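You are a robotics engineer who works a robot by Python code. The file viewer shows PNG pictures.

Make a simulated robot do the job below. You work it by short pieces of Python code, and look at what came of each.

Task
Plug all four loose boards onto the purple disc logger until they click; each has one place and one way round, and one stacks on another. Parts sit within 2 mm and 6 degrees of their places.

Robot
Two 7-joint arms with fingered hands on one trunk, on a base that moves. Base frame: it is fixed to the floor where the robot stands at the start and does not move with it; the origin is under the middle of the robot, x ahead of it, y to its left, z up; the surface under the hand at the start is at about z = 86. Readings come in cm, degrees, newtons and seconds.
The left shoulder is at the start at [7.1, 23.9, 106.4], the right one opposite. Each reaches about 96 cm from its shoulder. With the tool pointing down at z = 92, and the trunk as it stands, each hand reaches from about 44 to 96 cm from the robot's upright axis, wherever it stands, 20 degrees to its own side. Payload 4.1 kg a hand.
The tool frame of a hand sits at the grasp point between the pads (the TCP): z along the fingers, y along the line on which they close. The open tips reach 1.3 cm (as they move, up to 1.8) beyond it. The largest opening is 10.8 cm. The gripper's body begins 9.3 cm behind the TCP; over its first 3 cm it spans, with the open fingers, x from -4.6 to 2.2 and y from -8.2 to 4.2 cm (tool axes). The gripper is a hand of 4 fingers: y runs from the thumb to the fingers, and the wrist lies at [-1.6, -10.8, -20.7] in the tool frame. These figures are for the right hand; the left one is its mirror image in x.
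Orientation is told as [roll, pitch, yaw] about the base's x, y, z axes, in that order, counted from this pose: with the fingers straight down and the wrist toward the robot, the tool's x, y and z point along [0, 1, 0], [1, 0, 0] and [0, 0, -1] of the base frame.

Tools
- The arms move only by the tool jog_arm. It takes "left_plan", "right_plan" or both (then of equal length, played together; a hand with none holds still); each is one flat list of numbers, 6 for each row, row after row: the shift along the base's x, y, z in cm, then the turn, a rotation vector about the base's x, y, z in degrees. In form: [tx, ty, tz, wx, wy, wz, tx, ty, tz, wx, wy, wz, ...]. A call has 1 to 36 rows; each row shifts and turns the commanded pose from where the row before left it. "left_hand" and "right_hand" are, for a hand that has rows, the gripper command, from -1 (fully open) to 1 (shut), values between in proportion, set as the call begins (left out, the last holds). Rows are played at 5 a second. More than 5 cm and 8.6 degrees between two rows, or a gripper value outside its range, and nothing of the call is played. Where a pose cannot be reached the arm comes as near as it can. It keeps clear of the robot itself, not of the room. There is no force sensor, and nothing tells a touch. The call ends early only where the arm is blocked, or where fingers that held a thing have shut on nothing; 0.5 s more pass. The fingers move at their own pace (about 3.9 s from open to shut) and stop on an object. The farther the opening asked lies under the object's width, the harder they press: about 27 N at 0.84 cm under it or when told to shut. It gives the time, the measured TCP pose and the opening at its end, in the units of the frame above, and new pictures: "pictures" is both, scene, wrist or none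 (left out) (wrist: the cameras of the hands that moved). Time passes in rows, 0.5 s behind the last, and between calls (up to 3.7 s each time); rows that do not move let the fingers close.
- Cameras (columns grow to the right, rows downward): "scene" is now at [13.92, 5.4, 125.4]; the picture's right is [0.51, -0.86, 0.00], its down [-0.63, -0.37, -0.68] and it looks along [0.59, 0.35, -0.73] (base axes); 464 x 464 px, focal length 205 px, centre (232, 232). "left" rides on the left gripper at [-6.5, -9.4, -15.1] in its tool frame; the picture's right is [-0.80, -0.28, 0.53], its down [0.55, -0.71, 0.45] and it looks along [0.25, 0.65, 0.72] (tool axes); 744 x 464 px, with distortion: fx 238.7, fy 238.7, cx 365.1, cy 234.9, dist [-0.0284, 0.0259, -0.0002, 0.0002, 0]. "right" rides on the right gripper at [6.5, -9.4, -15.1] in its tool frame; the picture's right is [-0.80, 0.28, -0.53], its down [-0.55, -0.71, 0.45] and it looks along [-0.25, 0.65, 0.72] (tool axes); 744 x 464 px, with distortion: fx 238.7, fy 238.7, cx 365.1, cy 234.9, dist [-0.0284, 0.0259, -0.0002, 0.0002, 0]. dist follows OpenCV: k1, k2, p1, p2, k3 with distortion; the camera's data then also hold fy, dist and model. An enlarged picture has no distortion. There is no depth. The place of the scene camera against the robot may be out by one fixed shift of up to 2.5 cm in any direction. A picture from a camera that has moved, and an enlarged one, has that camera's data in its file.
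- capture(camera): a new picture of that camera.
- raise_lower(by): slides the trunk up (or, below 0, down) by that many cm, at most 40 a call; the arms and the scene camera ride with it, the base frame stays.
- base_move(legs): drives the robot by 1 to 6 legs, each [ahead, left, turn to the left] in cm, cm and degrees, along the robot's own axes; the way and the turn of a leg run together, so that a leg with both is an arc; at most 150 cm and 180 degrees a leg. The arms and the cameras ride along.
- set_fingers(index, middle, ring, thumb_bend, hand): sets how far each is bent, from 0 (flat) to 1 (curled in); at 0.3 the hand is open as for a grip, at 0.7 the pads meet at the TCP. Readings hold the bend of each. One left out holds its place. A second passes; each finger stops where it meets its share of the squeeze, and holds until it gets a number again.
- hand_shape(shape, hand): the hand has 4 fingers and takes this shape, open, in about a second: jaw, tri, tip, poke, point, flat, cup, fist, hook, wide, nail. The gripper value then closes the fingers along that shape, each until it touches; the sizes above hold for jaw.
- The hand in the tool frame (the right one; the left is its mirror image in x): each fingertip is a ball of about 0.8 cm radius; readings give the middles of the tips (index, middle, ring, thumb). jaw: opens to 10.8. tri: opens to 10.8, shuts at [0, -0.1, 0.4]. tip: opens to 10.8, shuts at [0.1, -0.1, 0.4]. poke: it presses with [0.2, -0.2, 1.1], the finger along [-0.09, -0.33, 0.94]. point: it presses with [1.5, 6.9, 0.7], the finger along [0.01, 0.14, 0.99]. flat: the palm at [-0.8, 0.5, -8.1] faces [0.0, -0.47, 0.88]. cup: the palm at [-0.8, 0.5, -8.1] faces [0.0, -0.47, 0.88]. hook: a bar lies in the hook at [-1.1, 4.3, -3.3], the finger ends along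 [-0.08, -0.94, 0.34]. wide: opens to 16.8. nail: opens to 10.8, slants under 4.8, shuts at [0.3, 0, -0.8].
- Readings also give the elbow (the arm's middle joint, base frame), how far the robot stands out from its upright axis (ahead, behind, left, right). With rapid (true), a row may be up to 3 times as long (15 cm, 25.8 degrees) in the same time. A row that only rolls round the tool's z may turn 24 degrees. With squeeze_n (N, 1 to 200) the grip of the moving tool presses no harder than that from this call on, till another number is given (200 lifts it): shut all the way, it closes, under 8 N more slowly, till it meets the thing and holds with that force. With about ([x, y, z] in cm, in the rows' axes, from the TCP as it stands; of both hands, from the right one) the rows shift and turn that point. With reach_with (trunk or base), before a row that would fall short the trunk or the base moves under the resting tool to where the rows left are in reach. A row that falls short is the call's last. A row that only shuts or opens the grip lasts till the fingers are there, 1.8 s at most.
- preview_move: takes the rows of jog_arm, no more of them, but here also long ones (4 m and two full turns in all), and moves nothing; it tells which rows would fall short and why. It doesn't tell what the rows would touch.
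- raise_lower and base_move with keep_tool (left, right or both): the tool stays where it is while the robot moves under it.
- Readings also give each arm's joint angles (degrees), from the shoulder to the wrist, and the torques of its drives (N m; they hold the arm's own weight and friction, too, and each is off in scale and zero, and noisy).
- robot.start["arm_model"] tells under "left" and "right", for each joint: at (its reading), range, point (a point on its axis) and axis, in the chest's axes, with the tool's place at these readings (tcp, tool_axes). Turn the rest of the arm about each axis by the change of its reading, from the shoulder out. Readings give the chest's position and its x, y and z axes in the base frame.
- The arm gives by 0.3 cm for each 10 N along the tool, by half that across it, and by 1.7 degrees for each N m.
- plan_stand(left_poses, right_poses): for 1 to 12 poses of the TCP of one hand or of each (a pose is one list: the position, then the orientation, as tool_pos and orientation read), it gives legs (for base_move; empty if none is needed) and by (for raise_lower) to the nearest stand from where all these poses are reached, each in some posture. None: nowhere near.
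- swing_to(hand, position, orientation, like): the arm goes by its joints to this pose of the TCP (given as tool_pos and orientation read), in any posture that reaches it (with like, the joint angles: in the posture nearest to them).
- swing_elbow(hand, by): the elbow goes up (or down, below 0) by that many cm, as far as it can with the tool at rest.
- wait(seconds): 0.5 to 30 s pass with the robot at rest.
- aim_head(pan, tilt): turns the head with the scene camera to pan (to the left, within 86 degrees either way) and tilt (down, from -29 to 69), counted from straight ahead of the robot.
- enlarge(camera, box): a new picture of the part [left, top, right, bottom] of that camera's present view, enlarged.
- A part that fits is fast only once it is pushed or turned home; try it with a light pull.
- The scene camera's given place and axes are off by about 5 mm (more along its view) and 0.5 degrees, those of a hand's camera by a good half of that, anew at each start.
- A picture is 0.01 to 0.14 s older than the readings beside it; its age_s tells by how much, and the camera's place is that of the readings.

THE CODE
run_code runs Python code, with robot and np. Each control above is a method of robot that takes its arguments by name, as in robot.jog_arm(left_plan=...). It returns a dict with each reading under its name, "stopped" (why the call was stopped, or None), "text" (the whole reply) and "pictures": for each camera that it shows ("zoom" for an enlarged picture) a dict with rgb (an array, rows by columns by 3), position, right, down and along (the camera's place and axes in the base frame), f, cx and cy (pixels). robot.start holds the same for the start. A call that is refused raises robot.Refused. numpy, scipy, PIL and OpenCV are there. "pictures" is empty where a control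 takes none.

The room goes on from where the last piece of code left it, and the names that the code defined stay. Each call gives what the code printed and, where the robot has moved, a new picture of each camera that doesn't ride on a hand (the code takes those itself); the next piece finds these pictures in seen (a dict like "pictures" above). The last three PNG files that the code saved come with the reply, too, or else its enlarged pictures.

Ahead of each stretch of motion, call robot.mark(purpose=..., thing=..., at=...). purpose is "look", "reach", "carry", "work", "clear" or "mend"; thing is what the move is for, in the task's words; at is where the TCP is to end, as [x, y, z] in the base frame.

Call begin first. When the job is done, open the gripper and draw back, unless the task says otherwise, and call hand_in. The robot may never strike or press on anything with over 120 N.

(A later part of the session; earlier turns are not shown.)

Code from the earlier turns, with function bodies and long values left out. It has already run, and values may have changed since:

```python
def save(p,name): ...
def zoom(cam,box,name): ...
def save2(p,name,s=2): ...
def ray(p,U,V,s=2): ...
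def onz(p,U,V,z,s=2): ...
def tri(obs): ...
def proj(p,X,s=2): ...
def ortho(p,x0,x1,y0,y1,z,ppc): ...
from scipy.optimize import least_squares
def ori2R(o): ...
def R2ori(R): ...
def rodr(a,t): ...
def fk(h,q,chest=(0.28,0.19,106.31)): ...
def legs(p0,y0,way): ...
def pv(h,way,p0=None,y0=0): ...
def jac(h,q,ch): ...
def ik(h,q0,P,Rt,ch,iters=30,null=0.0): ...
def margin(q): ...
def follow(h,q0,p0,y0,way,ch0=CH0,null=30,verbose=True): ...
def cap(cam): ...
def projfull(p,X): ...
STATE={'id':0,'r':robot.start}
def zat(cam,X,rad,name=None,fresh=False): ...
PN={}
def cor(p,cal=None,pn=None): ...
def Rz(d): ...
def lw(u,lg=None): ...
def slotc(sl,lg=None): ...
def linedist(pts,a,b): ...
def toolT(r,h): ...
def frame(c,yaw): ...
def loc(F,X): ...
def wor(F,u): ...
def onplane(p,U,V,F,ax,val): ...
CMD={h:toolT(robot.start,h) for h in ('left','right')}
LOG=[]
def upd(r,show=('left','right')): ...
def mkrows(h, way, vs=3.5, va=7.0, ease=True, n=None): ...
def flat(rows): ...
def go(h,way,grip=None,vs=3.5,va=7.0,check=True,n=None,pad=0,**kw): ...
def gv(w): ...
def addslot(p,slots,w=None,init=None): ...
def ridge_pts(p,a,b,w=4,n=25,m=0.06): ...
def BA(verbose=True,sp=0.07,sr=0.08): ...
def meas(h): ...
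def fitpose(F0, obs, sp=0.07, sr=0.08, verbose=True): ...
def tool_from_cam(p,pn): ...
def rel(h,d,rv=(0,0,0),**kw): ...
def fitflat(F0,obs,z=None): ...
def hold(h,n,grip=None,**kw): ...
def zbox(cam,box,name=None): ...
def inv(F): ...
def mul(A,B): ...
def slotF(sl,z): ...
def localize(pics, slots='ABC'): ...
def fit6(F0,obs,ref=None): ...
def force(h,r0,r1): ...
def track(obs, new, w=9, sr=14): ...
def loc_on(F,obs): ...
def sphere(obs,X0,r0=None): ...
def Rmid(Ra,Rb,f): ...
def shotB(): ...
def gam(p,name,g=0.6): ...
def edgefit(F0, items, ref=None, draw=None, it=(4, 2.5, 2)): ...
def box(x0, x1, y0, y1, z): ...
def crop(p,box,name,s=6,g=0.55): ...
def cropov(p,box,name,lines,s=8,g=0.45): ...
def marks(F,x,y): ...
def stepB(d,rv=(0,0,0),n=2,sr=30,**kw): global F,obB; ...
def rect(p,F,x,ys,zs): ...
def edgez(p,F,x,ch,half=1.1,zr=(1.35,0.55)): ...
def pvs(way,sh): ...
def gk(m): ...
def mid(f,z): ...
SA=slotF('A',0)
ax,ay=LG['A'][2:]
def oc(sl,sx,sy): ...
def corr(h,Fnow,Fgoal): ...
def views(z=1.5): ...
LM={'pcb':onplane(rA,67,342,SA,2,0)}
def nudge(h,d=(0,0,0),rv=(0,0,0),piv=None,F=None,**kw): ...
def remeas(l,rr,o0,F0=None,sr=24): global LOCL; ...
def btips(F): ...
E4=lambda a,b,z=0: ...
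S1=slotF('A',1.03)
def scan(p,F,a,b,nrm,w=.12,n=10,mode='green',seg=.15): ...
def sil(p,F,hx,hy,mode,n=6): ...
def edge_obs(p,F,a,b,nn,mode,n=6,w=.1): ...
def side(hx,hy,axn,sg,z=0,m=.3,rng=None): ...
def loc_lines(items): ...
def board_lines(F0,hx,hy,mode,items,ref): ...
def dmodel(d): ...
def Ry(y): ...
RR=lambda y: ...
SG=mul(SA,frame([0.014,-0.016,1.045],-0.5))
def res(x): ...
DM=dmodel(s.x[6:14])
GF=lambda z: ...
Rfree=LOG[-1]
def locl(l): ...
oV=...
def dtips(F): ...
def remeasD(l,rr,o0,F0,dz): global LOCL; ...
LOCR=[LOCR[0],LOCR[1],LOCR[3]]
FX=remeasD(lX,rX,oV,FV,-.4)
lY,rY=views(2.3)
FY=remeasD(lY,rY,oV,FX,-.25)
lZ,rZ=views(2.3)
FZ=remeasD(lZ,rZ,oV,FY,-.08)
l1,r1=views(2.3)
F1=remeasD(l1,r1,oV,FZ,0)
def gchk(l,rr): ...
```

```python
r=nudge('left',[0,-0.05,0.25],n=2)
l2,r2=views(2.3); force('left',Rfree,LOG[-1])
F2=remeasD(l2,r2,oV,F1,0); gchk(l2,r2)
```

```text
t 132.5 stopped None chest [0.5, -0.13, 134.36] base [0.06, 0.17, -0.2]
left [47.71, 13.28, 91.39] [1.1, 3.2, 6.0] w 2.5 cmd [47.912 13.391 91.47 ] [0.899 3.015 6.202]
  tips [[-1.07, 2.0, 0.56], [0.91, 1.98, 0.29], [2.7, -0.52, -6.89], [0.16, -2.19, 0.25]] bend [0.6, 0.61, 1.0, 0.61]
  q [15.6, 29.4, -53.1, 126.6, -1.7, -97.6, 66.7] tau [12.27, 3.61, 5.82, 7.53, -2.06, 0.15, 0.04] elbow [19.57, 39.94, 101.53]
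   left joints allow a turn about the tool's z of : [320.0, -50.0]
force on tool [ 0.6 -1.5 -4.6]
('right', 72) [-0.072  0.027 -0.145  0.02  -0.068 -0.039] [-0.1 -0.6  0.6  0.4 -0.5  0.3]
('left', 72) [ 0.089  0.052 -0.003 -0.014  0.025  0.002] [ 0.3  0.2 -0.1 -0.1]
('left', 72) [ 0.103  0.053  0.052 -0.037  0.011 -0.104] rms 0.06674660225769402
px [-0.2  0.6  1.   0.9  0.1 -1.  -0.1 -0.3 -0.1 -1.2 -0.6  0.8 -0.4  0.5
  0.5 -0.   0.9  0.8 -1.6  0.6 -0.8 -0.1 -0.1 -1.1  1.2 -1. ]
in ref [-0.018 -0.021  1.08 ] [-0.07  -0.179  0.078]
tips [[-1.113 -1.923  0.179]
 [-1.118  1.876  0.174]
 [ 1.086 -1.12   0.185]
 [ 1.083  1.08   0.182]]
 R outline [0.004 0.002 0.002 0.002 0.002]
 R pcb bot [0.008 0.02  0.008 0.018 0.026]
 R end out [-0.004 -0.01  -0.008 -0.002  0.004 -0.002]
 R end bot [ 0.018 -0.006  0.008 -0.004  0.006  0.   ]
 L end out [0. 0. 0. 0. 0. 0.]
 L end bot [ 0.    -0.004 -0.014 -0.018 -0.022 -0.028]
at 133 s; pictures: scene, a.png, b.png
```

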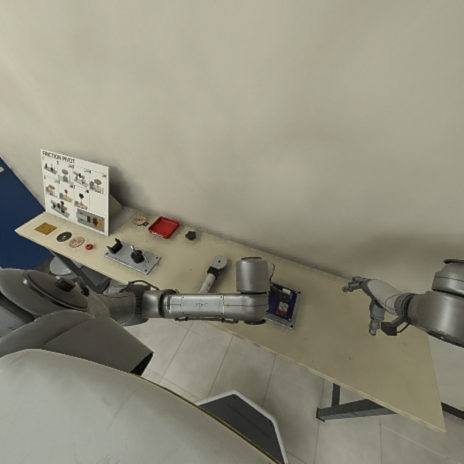

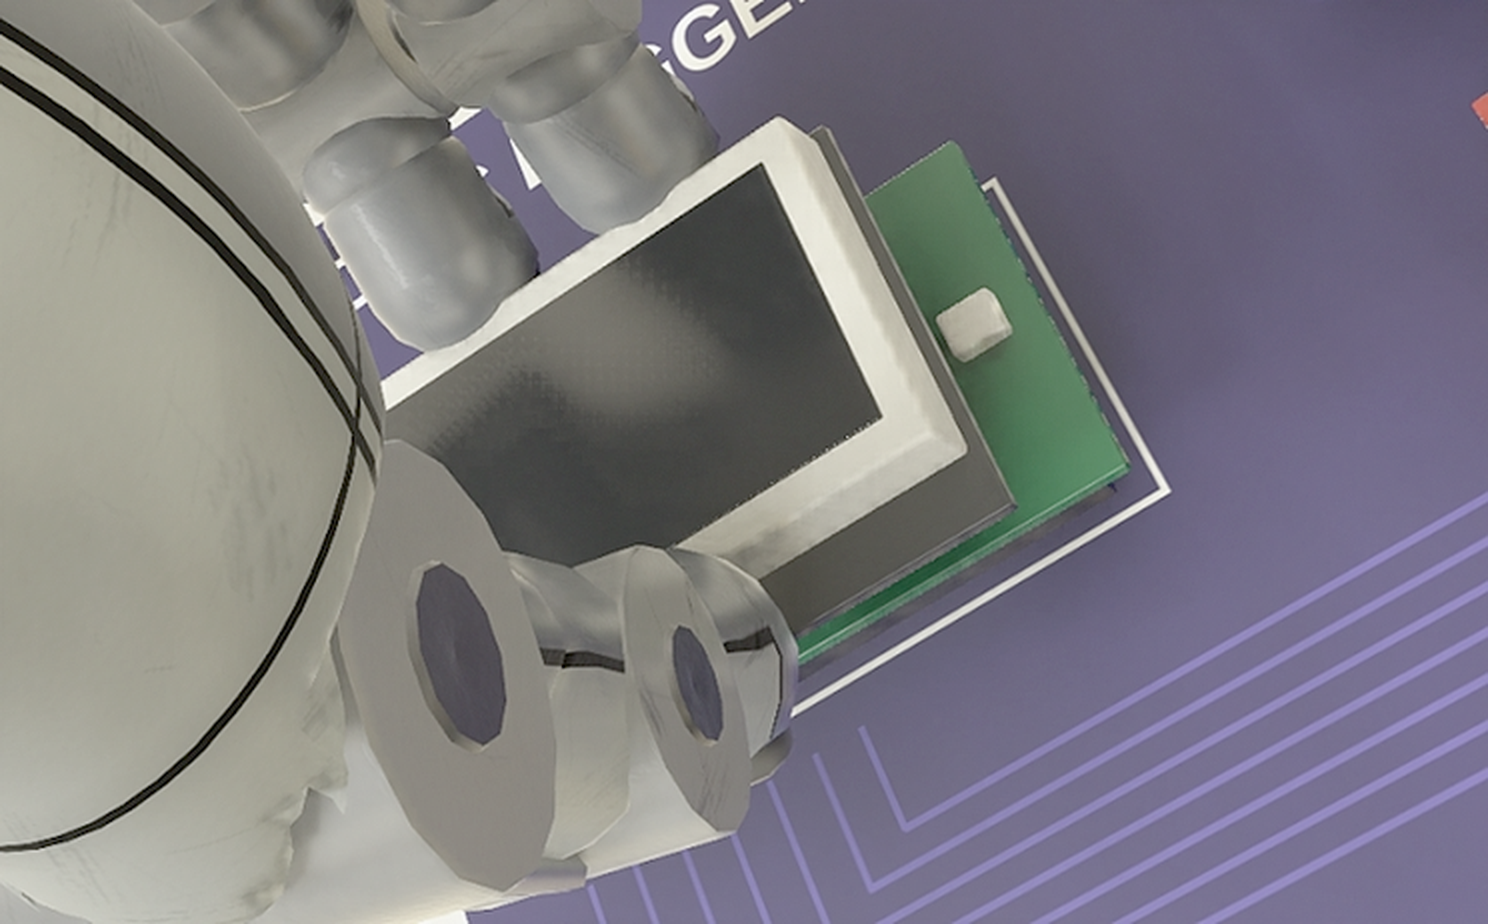

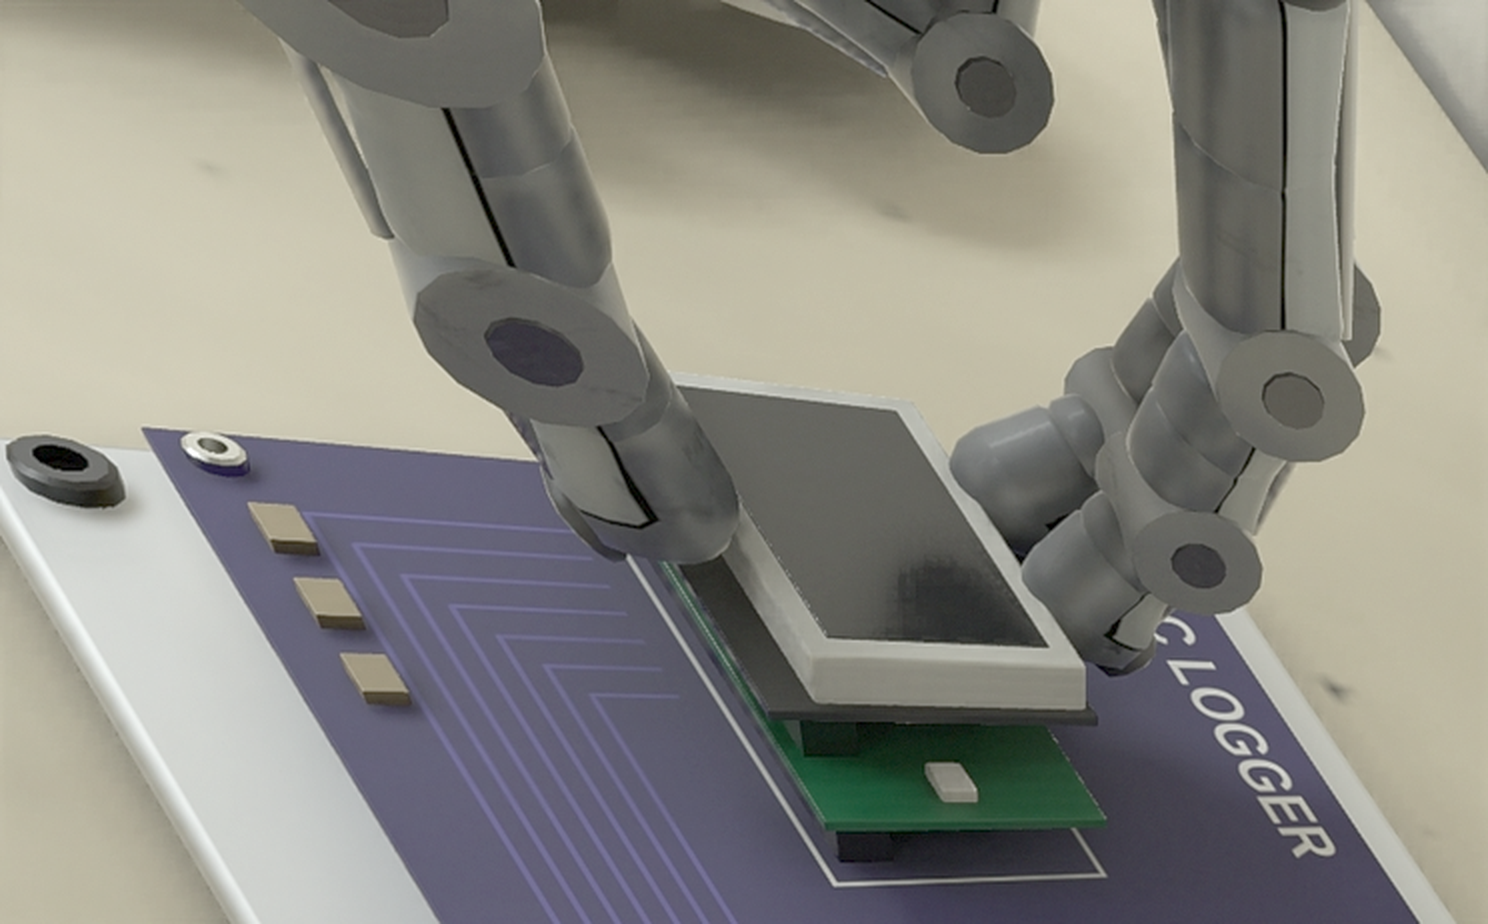

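```python
robot.mark(purpose='work',thing='display board on green board',at=[float(v) for v in lw([0,0,3.9])])
P,R=CMD['left']; Rp=ori2R([0,0.5,6.4]); Pp=lw([0.15,0.1,4.55])
rows3,e3=mkrows('left',[(Pp,Rp)],n=4); CMD['left']=e3
r=upd(robot.jog_arm(left_plan=flat(np.vstack([np.zeros((2,6)),rows3])),left_hand=gv(3.9)),('left',))
l3,r3=views(2.3)
```

```text
t 135.2 stopped None chest [0.47, -0.11, 134.36] base [0.06, 0.17, -0.2]
left [47.36, 13.51, 92.84] [0.0, 0.9, 6.4] w 3.73 cmd [47.52  13.443 92.786] [-0.   0.5  6.4]
  tips [[-1.02, 2.68, 0.51], [0.96, 2.69, 0.44], [2.69, -0.7, -5.98], [0.23, -2.74, 0.23]] bend [0.55, 0.56, 0.95, 0.56]
  q [14.8, 29.8, -53.2, 129.1, -4.2, -98.0, 67.2] tau [10.94, 3.37, 4.62, 6.56, -1.43, 0.24, 0.0] elbow [19.08, 40.27, 101.57]
   left joints allow a turn about the tool's z of : [330.0, -50.0]
at 135 s; pictures: scene, a.png, b.png
```

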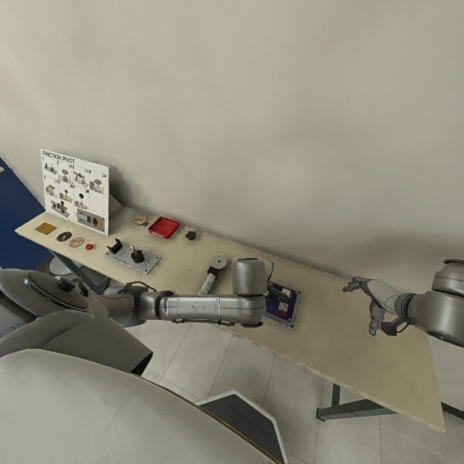

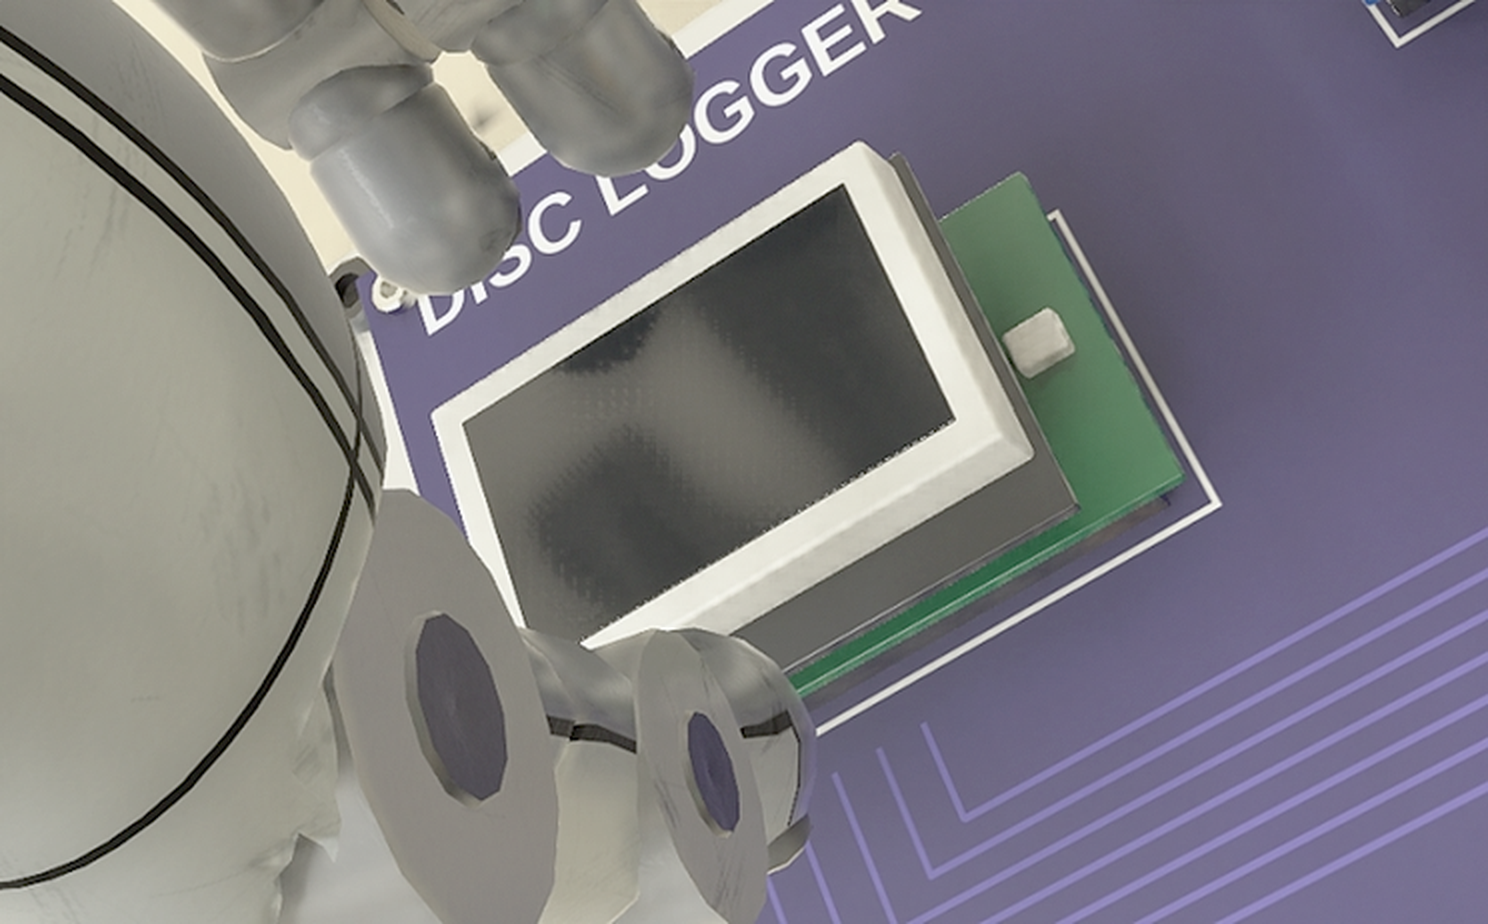

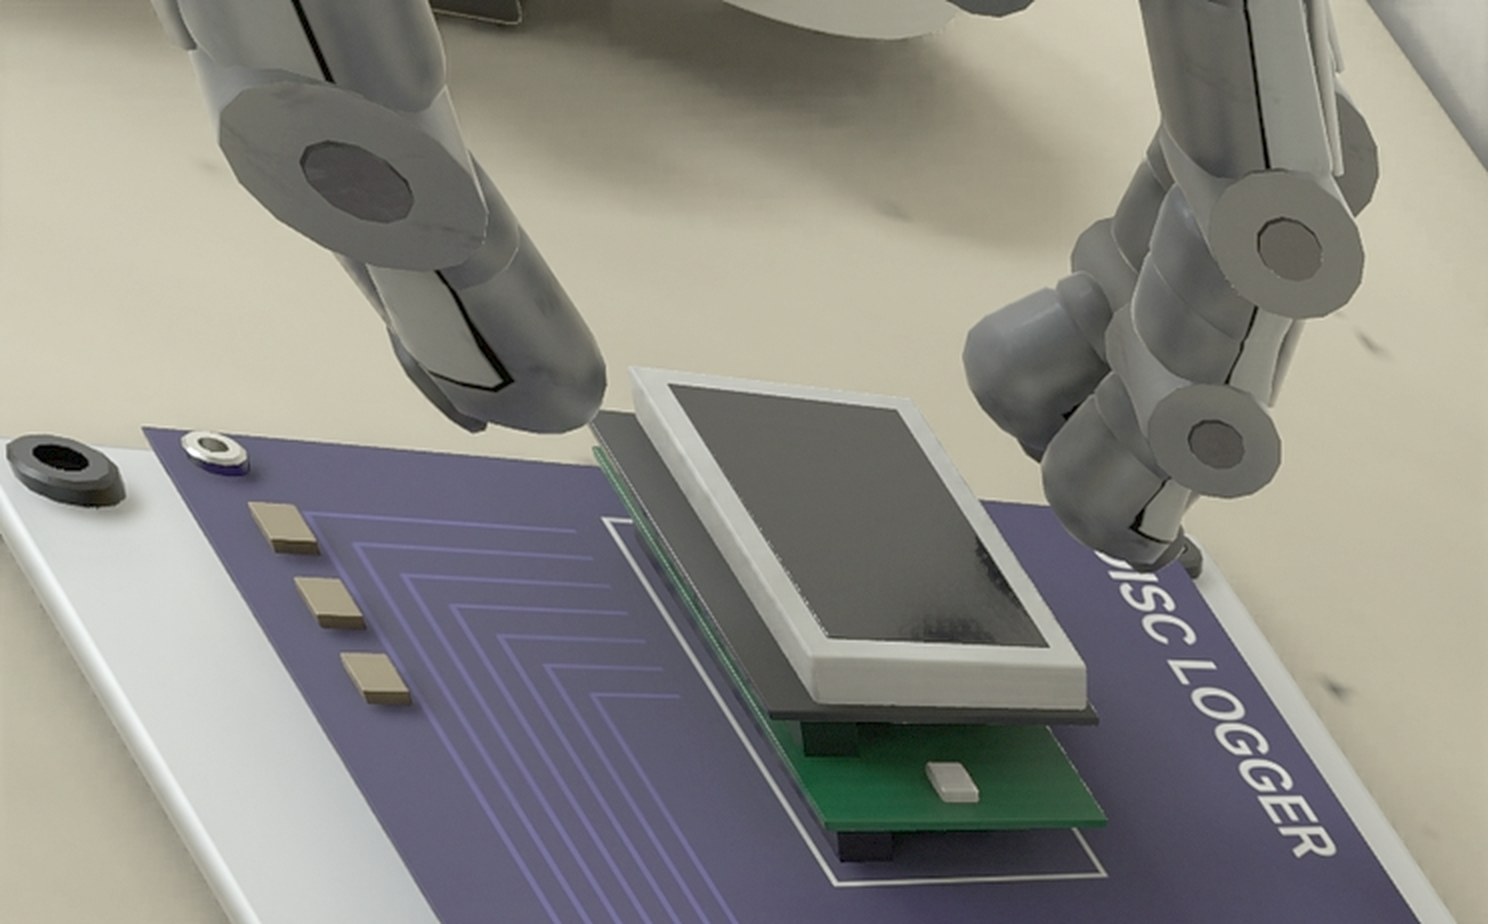

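```python
loc_on(SA,track(LOCR,{'right':r3},w=14,sr=40))
LOCL=[(l3,oc('A',1,-1),1058,213),(l3,oc('A',-1,-1),1218,504),(l3,oc('B',-1,1),1398,44)]; loc_on(SA,LOCL); locl(l3)
o3=[(l3,DM['scr_fr'],844,183),(l3,DM['scr_nr'],955,420),(l3,DM['scr_fl'],462,424),(l3,DM['pcb_fr'],898,151),(l3,DM['pcb_nr'],1076,503),(l3,DM['fb_nr'],1035,455),
(r3,DM['scr_fr'],1050,647),(r3,DM['scr_nr'],828,638),(r3,DM['scr_fl'],897,409),(r3,DM['scr_nl'],666,384),(r3,DM['pcb_fr'],1098,715),(r3,DM['pcb_nr'],769,710),(r3,DM['fb_nr'],815,703)]
F3=fit6(F2,o3,SG); gchk(l3,r3)
Tc=tool_from_cam(l3,PN); print(loc(F3,wor(Tc,STATE['r']['left_fingertips'])),loc(F3,Tc[0]))
```

```text
('right', 73) [-0.053  0.052 -0.164  0.014 -0.081 -0.02 ] [-0.1 -0.3  0.5  0.6 -0.5 -0.1]
('left', 73) [-0.009  0.145 -0.061 -0.042  0.001  0.011] [-0.6  0.6 -0.  -0.2  0.6 -0.2]
('left', 73) [ 0.005  0.157 -0.023 -0.026  0.004  0.013] rms 0.05829717824612975
px [-1.1 -0.   1.3  0.3  0.3 -1.   1.1  0.9 -0.4 -0.  -0.7 -0.4 -0.6 -0.4
 -1.3 -0.1 -0.9  0.3  0.3 -0.1 -0.8  0.3  1.  -0.4  1.7 -0.2]
in ref [-0.017 -0.027  1.087] [ 0.072 -0.48   0.151]
 R outline [0.008 0.006 0.006 0.006 0.006]
 R pcb bot [0.01  0.016 0.012 0.024 0.026]
 R end out [-0.01  -0.016 -0.016 -0.012 -0.008 -0.008]
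 R end bot [ 0.012 -0.01  -0.006 -0.016 -0.002 -0.014]
 L end out [0. 0. 0. 0. 0. 0.]
 L end bot [-0.006 -0.01  -0.014 -0.022 -0.024 -0.032]
[[ 2.692 -0.838  1.854]
 [ 2.701  1.142  1.924]
 [-0.551  2.867  8.417]
 [-2.722  0.405  2.252]] [0.022 0.178 2.422]
at 135 s; pictures: 642_zoom.png
```

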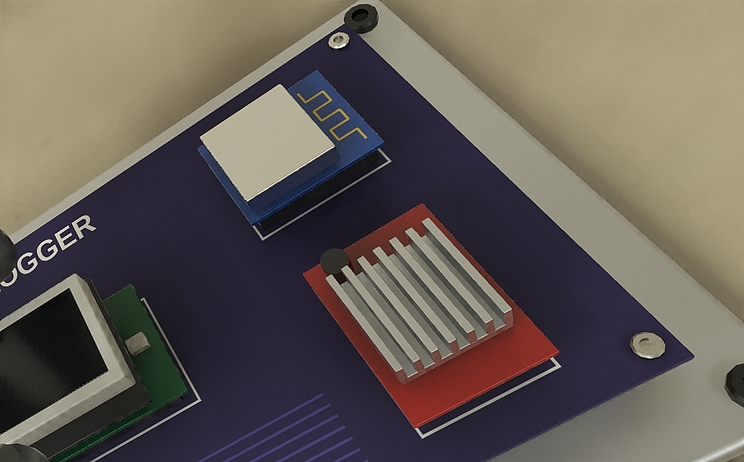

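```python
r=nudge('left',[0,-0.2,0],n=2,pad=4,grip=gv(0.25),squeeze_n=27); Rfree=LOG[-1]
r=nudge('left',[0,0,-1.65],n=7)
l4,r4=views(2.3); force('left',Rfree,LOG[-1])
```

```text
t 136.9 stopped None chest [0.48, -0.11, 134.36] base [0.06, 0.17, -0.2]
left [47.41, 13.1, 92.92] [0.0, 1.0, 6.4] w 0.44 cmd [47.543 13.245 92.786] [-0.   0.5  6.4]
  tips [[-0.97, 0.71, 0.37], [0.96, 0.83, 0.36], [2.69, -0.7, -5.98], [-0.08, -0.83, 0.19]] bend [0.7, 0.7, 0.95, 0.68]
  q [15.1, 29.4, -53.3, 129.0, -4.3, -98.3, 67.2] tau [11.16, 3.81, 4.86, 6.34, -1.34, 0.28, 0.01] elbow [19.6, 39.94, 101.57]
   left joints allow a turn about the tool's z of : [330.0, -50.0]
t 138.5 stopped None chest [0.33, -0.08, 134.29] base [0.06, 0.17, -0.2]
left [47.29, 12.99, 92.17] [-0.1, 0.0, 6.4] w 0.34 cmd [47.543 13.245 91.136] [-0.   0.5  6.4]
  tips [[-0.9, 0.77, 0.42], [1.05, 0.77, 0.43], [2.69, -0.7, -5.98], [-0.06, -1.05, 0.28]] bend [0.7, 0.7, 0.95, 0.68]
  q [14.3, 29.4, -53.7, 127.7, -5.7, -96.2, 67.5] tau [2.46, 3.45, -1.07, -0.49, 2.4, -0.39, -0.12] elbow [18.77, 39.95, 101.52]
   left joints allow a turn about the tool's z of : [330.0, -50.0]
force on tool [ 0.8  3.  22.7]
at 139 s; pictures: scene, a.png, b.png
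```

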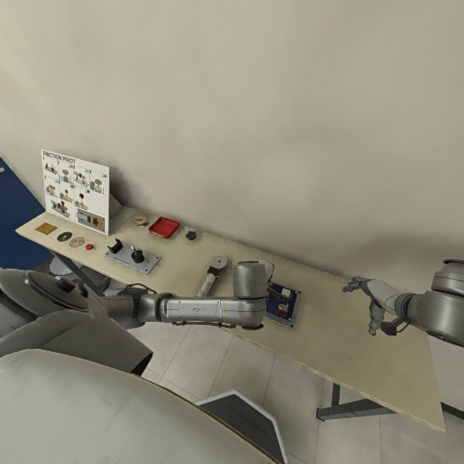

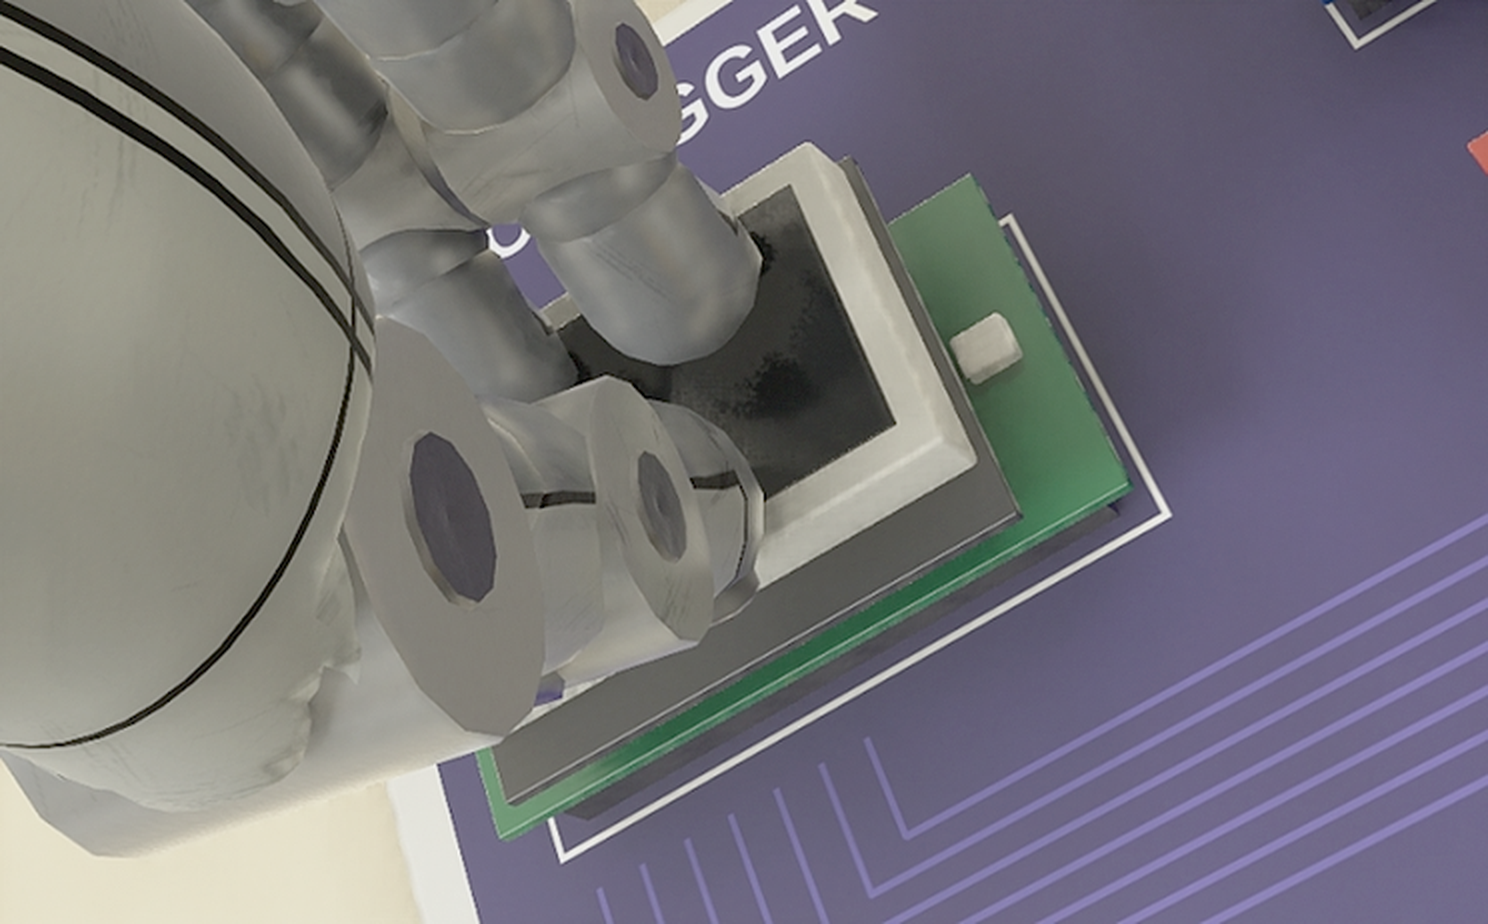

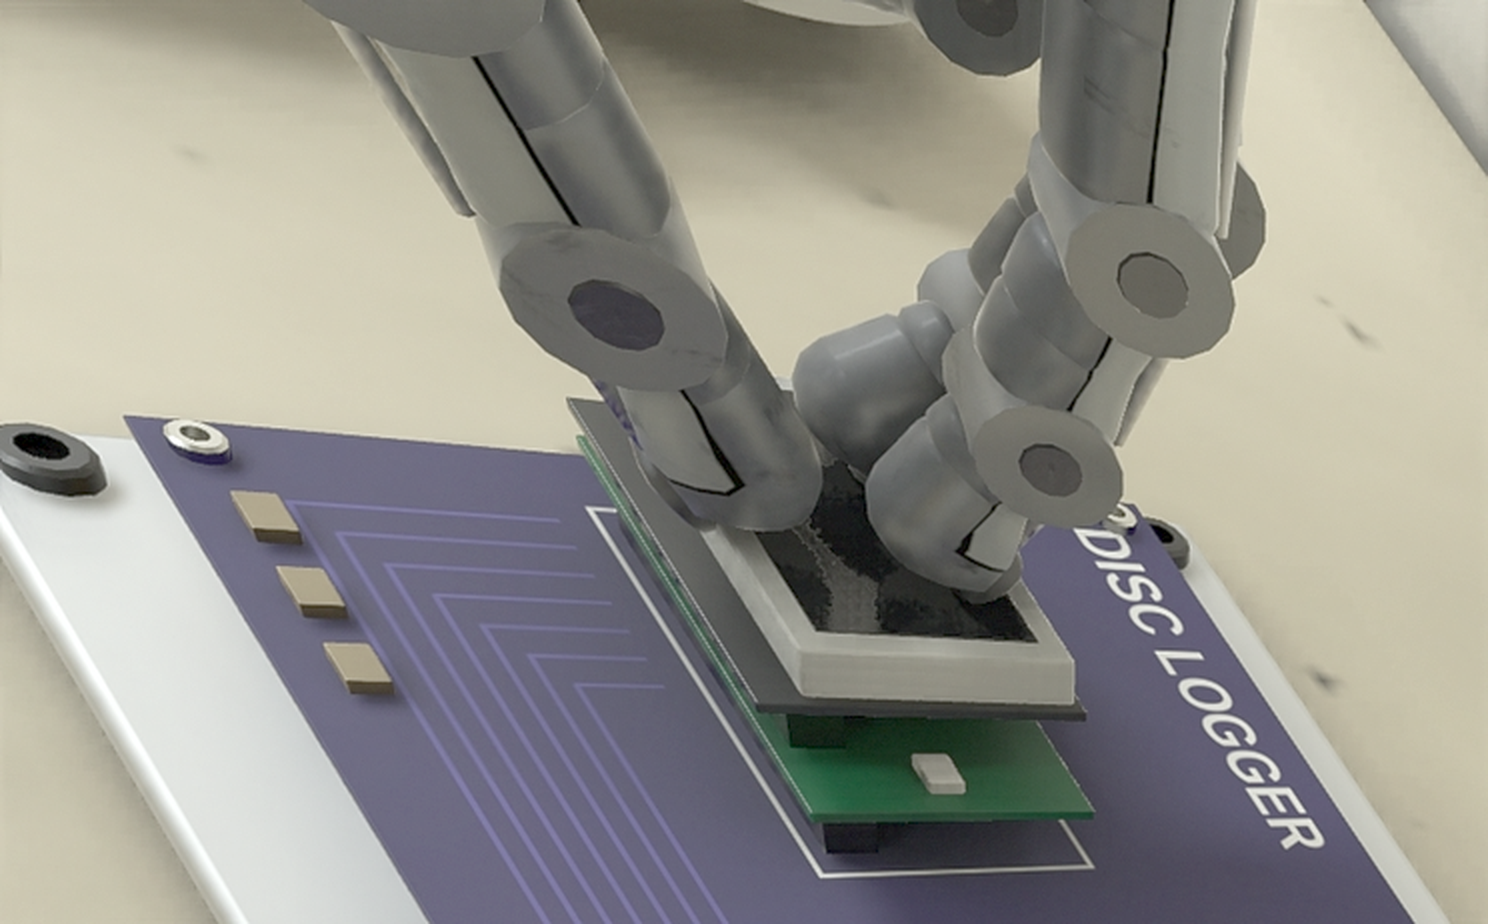

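```python
LOCR=[(r4,oc('A',-1,-1),822,876),(r4,oc('A',1,-1),1091,866),(r4,oc('A',-1,1),589,508),(r4,LM['pcb'],123,416)]; loc_on(SA,LOCR)
LOCL=[(l4,oc('A',1,-1),1009,216),(l4,oc('A',-1,-1),1167,514),(l4,oc('B',-1,1),1357,46),(l4,oc('A',-1,1),563,859)]; loc_on(SA,LOCL); locl(l4)
o4=[(l4,DM['scr_fr'],790,184),(l4,DM['scr_nr'],897,425),(l4,DM['pcb_fr'],849,155),(l4,DM['pcb_nr'],1019,509),(l4,DM['pcb_nl'],505,800),(l4,DM['fb_nr'],978,461),
(r4,DM['scr_fr'],1038,642),(r4,DM['scr_nr'],816,631),(r4,DM['pcb_fr'],1085,710),(r4,DM['pcb_nr'],756,701),(r4,DM['pcb_nl'],565,397),(r4,DM['fb_nr'],803,696)]
F4=fit6(F2,o4,SG); gchk(l4,r4)
r=nudge('left',[0,0.08,-0.85],n=5)
l5,r5=views(2.3); force('left',Rfree,LOG[-1])
F5=remeasD(l5,r5,o4,F4,0); gchk(l5,r5)
```

```text
('right', 75) [-0.011  0.112 -0.107 -0.024 -0.054  0.003] [-0.6 -0.2  0.9  1.2 -0.2 -0.2 -0.  -0.4]
('left', 75) [ 0.07   0.133  0.132 -0.019  0.029  0.031] [ 0.8  1.8 -0.1  0.3 -0.4 -0.8 -0.2 -1.1]
('left', 75) [ 0.081  0.128  0.163 -0.039  0.015  0.063] rms 0.07282872176436754
px [-0.2 -0.7 -0.3 -0.4  1.3 -1.7 -0.6  2.   0.6  3.2  0.   0.4  1.3 -0.4
 -1.1 -0.7  1.5  1.   0.7  0.8  1.3 -1.5  0.8 -0.5]
in ref [-0.014 -0.045  1.042] [-0.203  0.134 -0.048]
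 R outline [ 0.002  0.     0.    -0.002 -0.002]
 R pcb bot [-0.002  0.     0.002  0.012  0.02 ]
 R end out [-0.002  0.002 -0.002 -0.002  0.004  0.008]
 R end bot [ 0.014  0.002 -0.006  0.006  0.    -0.012]
 L end out [0. 0. 0. 0. 0. 0.]
 L end bot [-0.004 -0.012 -0.016 -0.024 -0.028 -0.03 ]
t 140.0 stopped None chest [-0.08, -0.17, 134.42] base [0.06, 0.17, -0.2]
left [47.47, 12.98, 92.03] [-0.1, -0.1, 6.2] w 0.28 cmd [47.533 13.324 90.286] [-0.   0.5  6.4]
  tips [[-0.9, 0.77, 0.42], [0.87, 0.92, 0.36], [2.69, -0.7, -5.98], [-0.14, -1.07, 0.42]] bend [0.7, 0.69, 0.95, 0.69]
  q [14.6, 29.9, -54.0, 127.3, -5.3, -95.5, 68.1] tau [-2.97, 5.67, -3.13, -6.47, 4.2, -1.17, -0.17] elbow [18.98, 40.7, 101.85]
   left joints allow a turn about the tool's z of : [330.0, -50.0]
force on tool [-2.6  2.  39. ]
('right', 76) [ 0.03  -0.024 -0.057 -0.003 -0.024  0.064] [-0.6 -0.2  0.5  1.2 -0.3 -0.1  0.4 -0.7]
('left', 76) [ 0.029  0.185  0.019 -0.051  0.01   0.01 ] [ 0.3  0.7 -0.2 -0.4]
('left', 76) [ 0.012  0.179 -0.007 -0.049  0.004 -0.073] rms 0.07302767675704974
px [-0.4 -0.7 -0.5 -1.   0.4  0.  -0.6  1.6  0.6 -0.2  0.2 -0.4 -0.7 -0.6
  0.1  0.6  0.4  1.1 -0.6  0.2  0.3 -0.2]
in ref [-0.04  -0.044  0.982] [-0.938 -0.321  0.08 ]
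tips [[-1.132 -1.96   0.107]
 [-1.137  1.839  0.045]
 [ 1.067 -1.157  0.106]
 [ 1.064  1.042  0.07 ]]
 R outline [0.002 0.    0.    0.    0.   ]
 R pcb bot [-0.01  -0.008 -0.004  0.     0.016]
 R end out [0.    0.004 0.004 0.    0.004 0.01 ]
 R end bot [ 0.004 -0.006 -0.01   0.004 -0.008  0.012]
 L end out [0. 0. 0. 0. 0. 0.]
 L end bot [ 0.    -0.012 -0.016 -0.02  -0.032 -0.032]
at 140 s; pictures: scene, a.png, b.png
```

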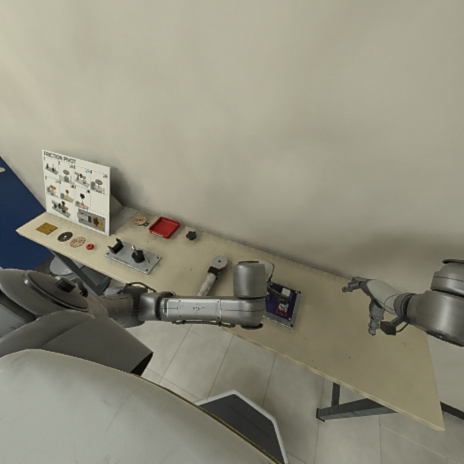

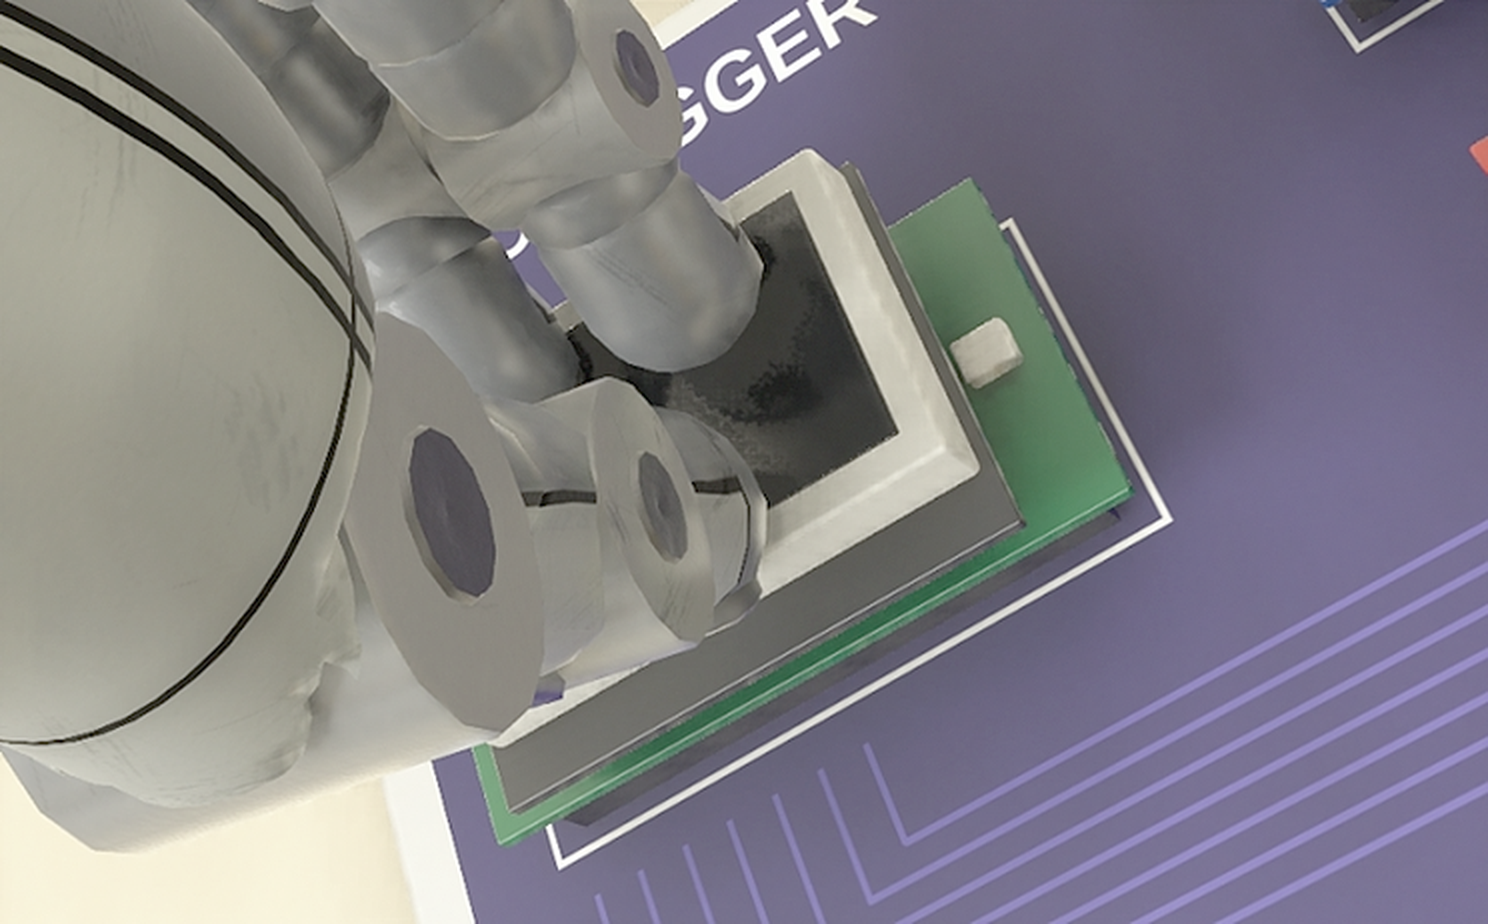

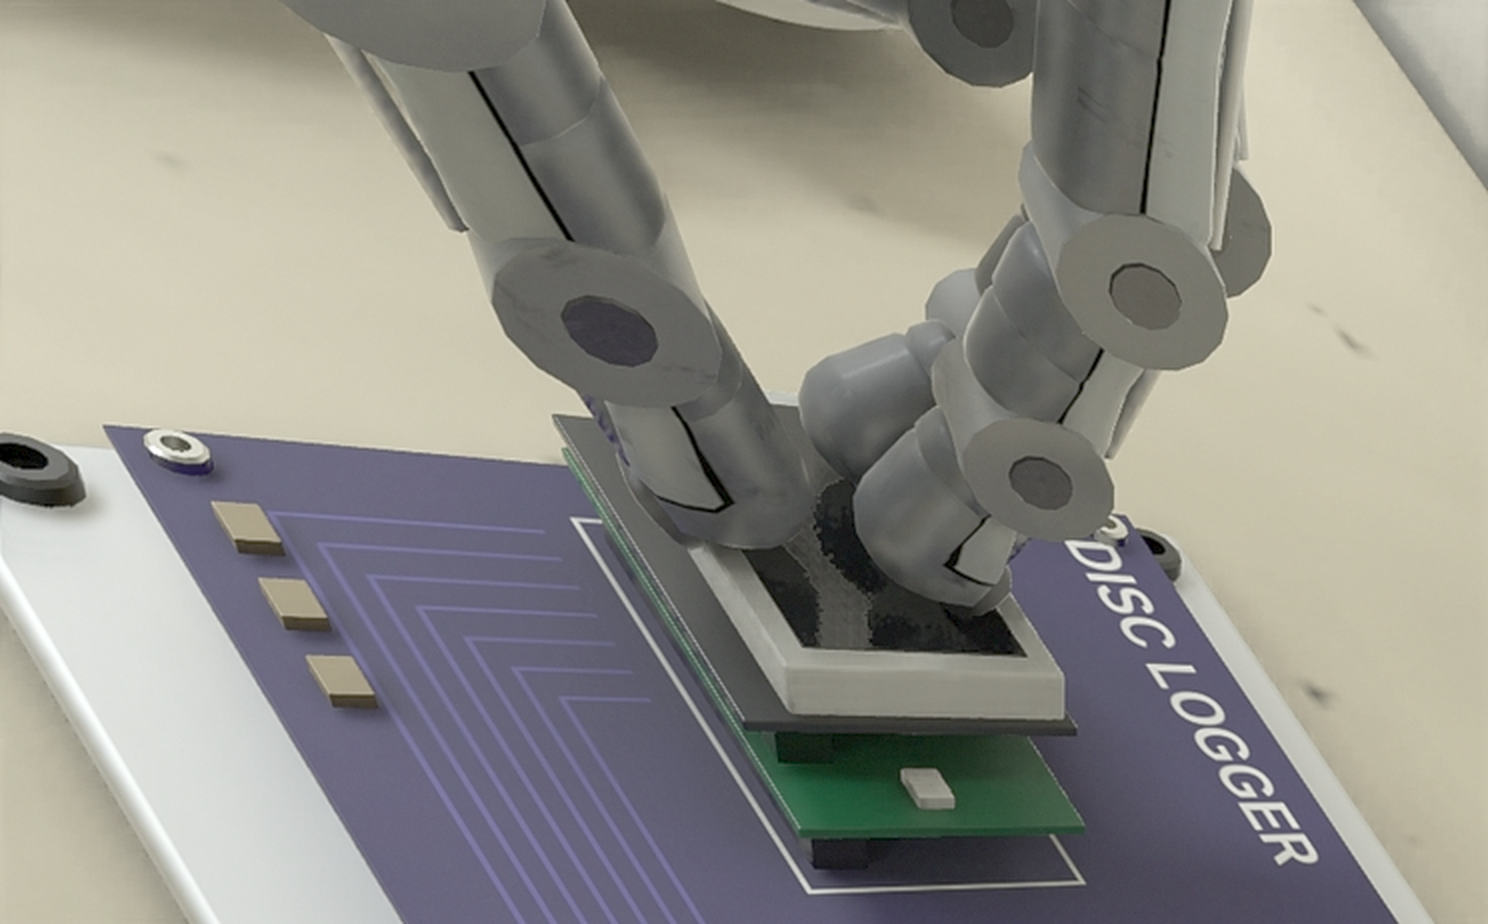

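```python
def disp_lines(l,rr,F0,name,full=False):
    x0,y0,h=DM['scr_nr']; x1=DM['scr_fr'][0]; px,py=DM['pcb_fl'][:2]; fx,fy=DM['fb_nr'][:2]
    E=[(l,[x0+.3,y0,h],[x1-.3,y0,h],[0,1,0],'lum'),(l,[x0,y0+.25,h],[x0,y0+.9,h],[1,0,0],'lum'),(l,[x1,y0+.2,h],[x1,y0+.35,h],[1,0,0],'lum'),
       (l,[fx,fy+.3,0],[fx,fy+1.6,0],[1,0,0],'lum'),
       (rr,[x0+.3,y0,h],[x1-.3,y0,h],[0,1,0],'lum'),(rr,[x0,y0+.25,h],[x0,y0+1.2,h],[1,0,0],'lum'),(rr,[-1.3,-py,-.16],[1,-py,-.16],[0,1,0],'green')]
    ob=[(p,[a,b],edge_obs(p,F0,a,b,nn,md,w=.12)) for p,a,b,nn,md in E]
    def un(x): return (F0[0]+x[:3],F0[1])
    f=lambda x:[linedist(pts,*proj(cor(p),wor(un(x),ab),1)) for p,ab,pts in ob[:6]]
    s=least_squares(lambda x:np.concatenate(f(x)),np.zeros(3),loss='soft_l1',f_scale=.3)
    e=scan(rr,un(s.x),*E[4][1:4],mode='lum',n=4); o=scan(rr,SA,[-1.3,-ay,0],[1.3,-ay,0],[0,1,0],mode='ridge',n=8).mean()
    print(name,'end',(loc(SG,un(s.x)[0])-[0,0,o]).round(3),'slope',e,'outl',round(o,3))
for nm,l_,r_,z in [('9N',lY,rY,1.12),('17N',lZ,rZ,1.04),('-2N',l1,r1,1.05),('-5N',l2,r2,1.07),('0N',l3,r3,1.07),('23N',l4,r4,1.04),('39N',l5,r5,1.02)]:
    disp_lines(l_,r_,mul(SG,frame([-.02,-.03,z],0)),nm)
z1=zat('right',lw([0,-2.3,1.7]),1.7); gam(z1,'a.png',.45)
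z2=zat('right',lw([-1.6,2,1.5]),1.7); gam(z2,'b.png',.45)
z3_=zat('left',lw([-1.6,2,1.5]),1.7); gam(z3_,'c.png',.45)
```

```text
9N end [-0.019 -0.064  1.087] slope [-0.006 -0.012 -0.004 -0.002] outl 0.0
17N end [-0.036 -0.039  1.048] slope [-0.02  -0.008  0.002  0.004] outl -0.005
-2N end [-0.022 -0.031  1.071] slope [-0.018 -0.01   0.     0.002] outl -0.006
-5N end [-0.024 -0.027  1.087] slope [-0.012 -0.006  0.002  0.   ] outl -0.003
0N end [-0.022 -0.03   1.085] slope [-0.01  -0.006  0.004  0.004] outl -0.011
23N end [-0.001 -0.038  1.019] slope [-0.002  0.008 -0.004 -0.006] outl 0.001
39N end [-0.035 -0.03   0.992] slope [-0.022 -0.01   0.     0.006] outl 0.003
at 140 s; pictures: a.png, b.png, c.png
```

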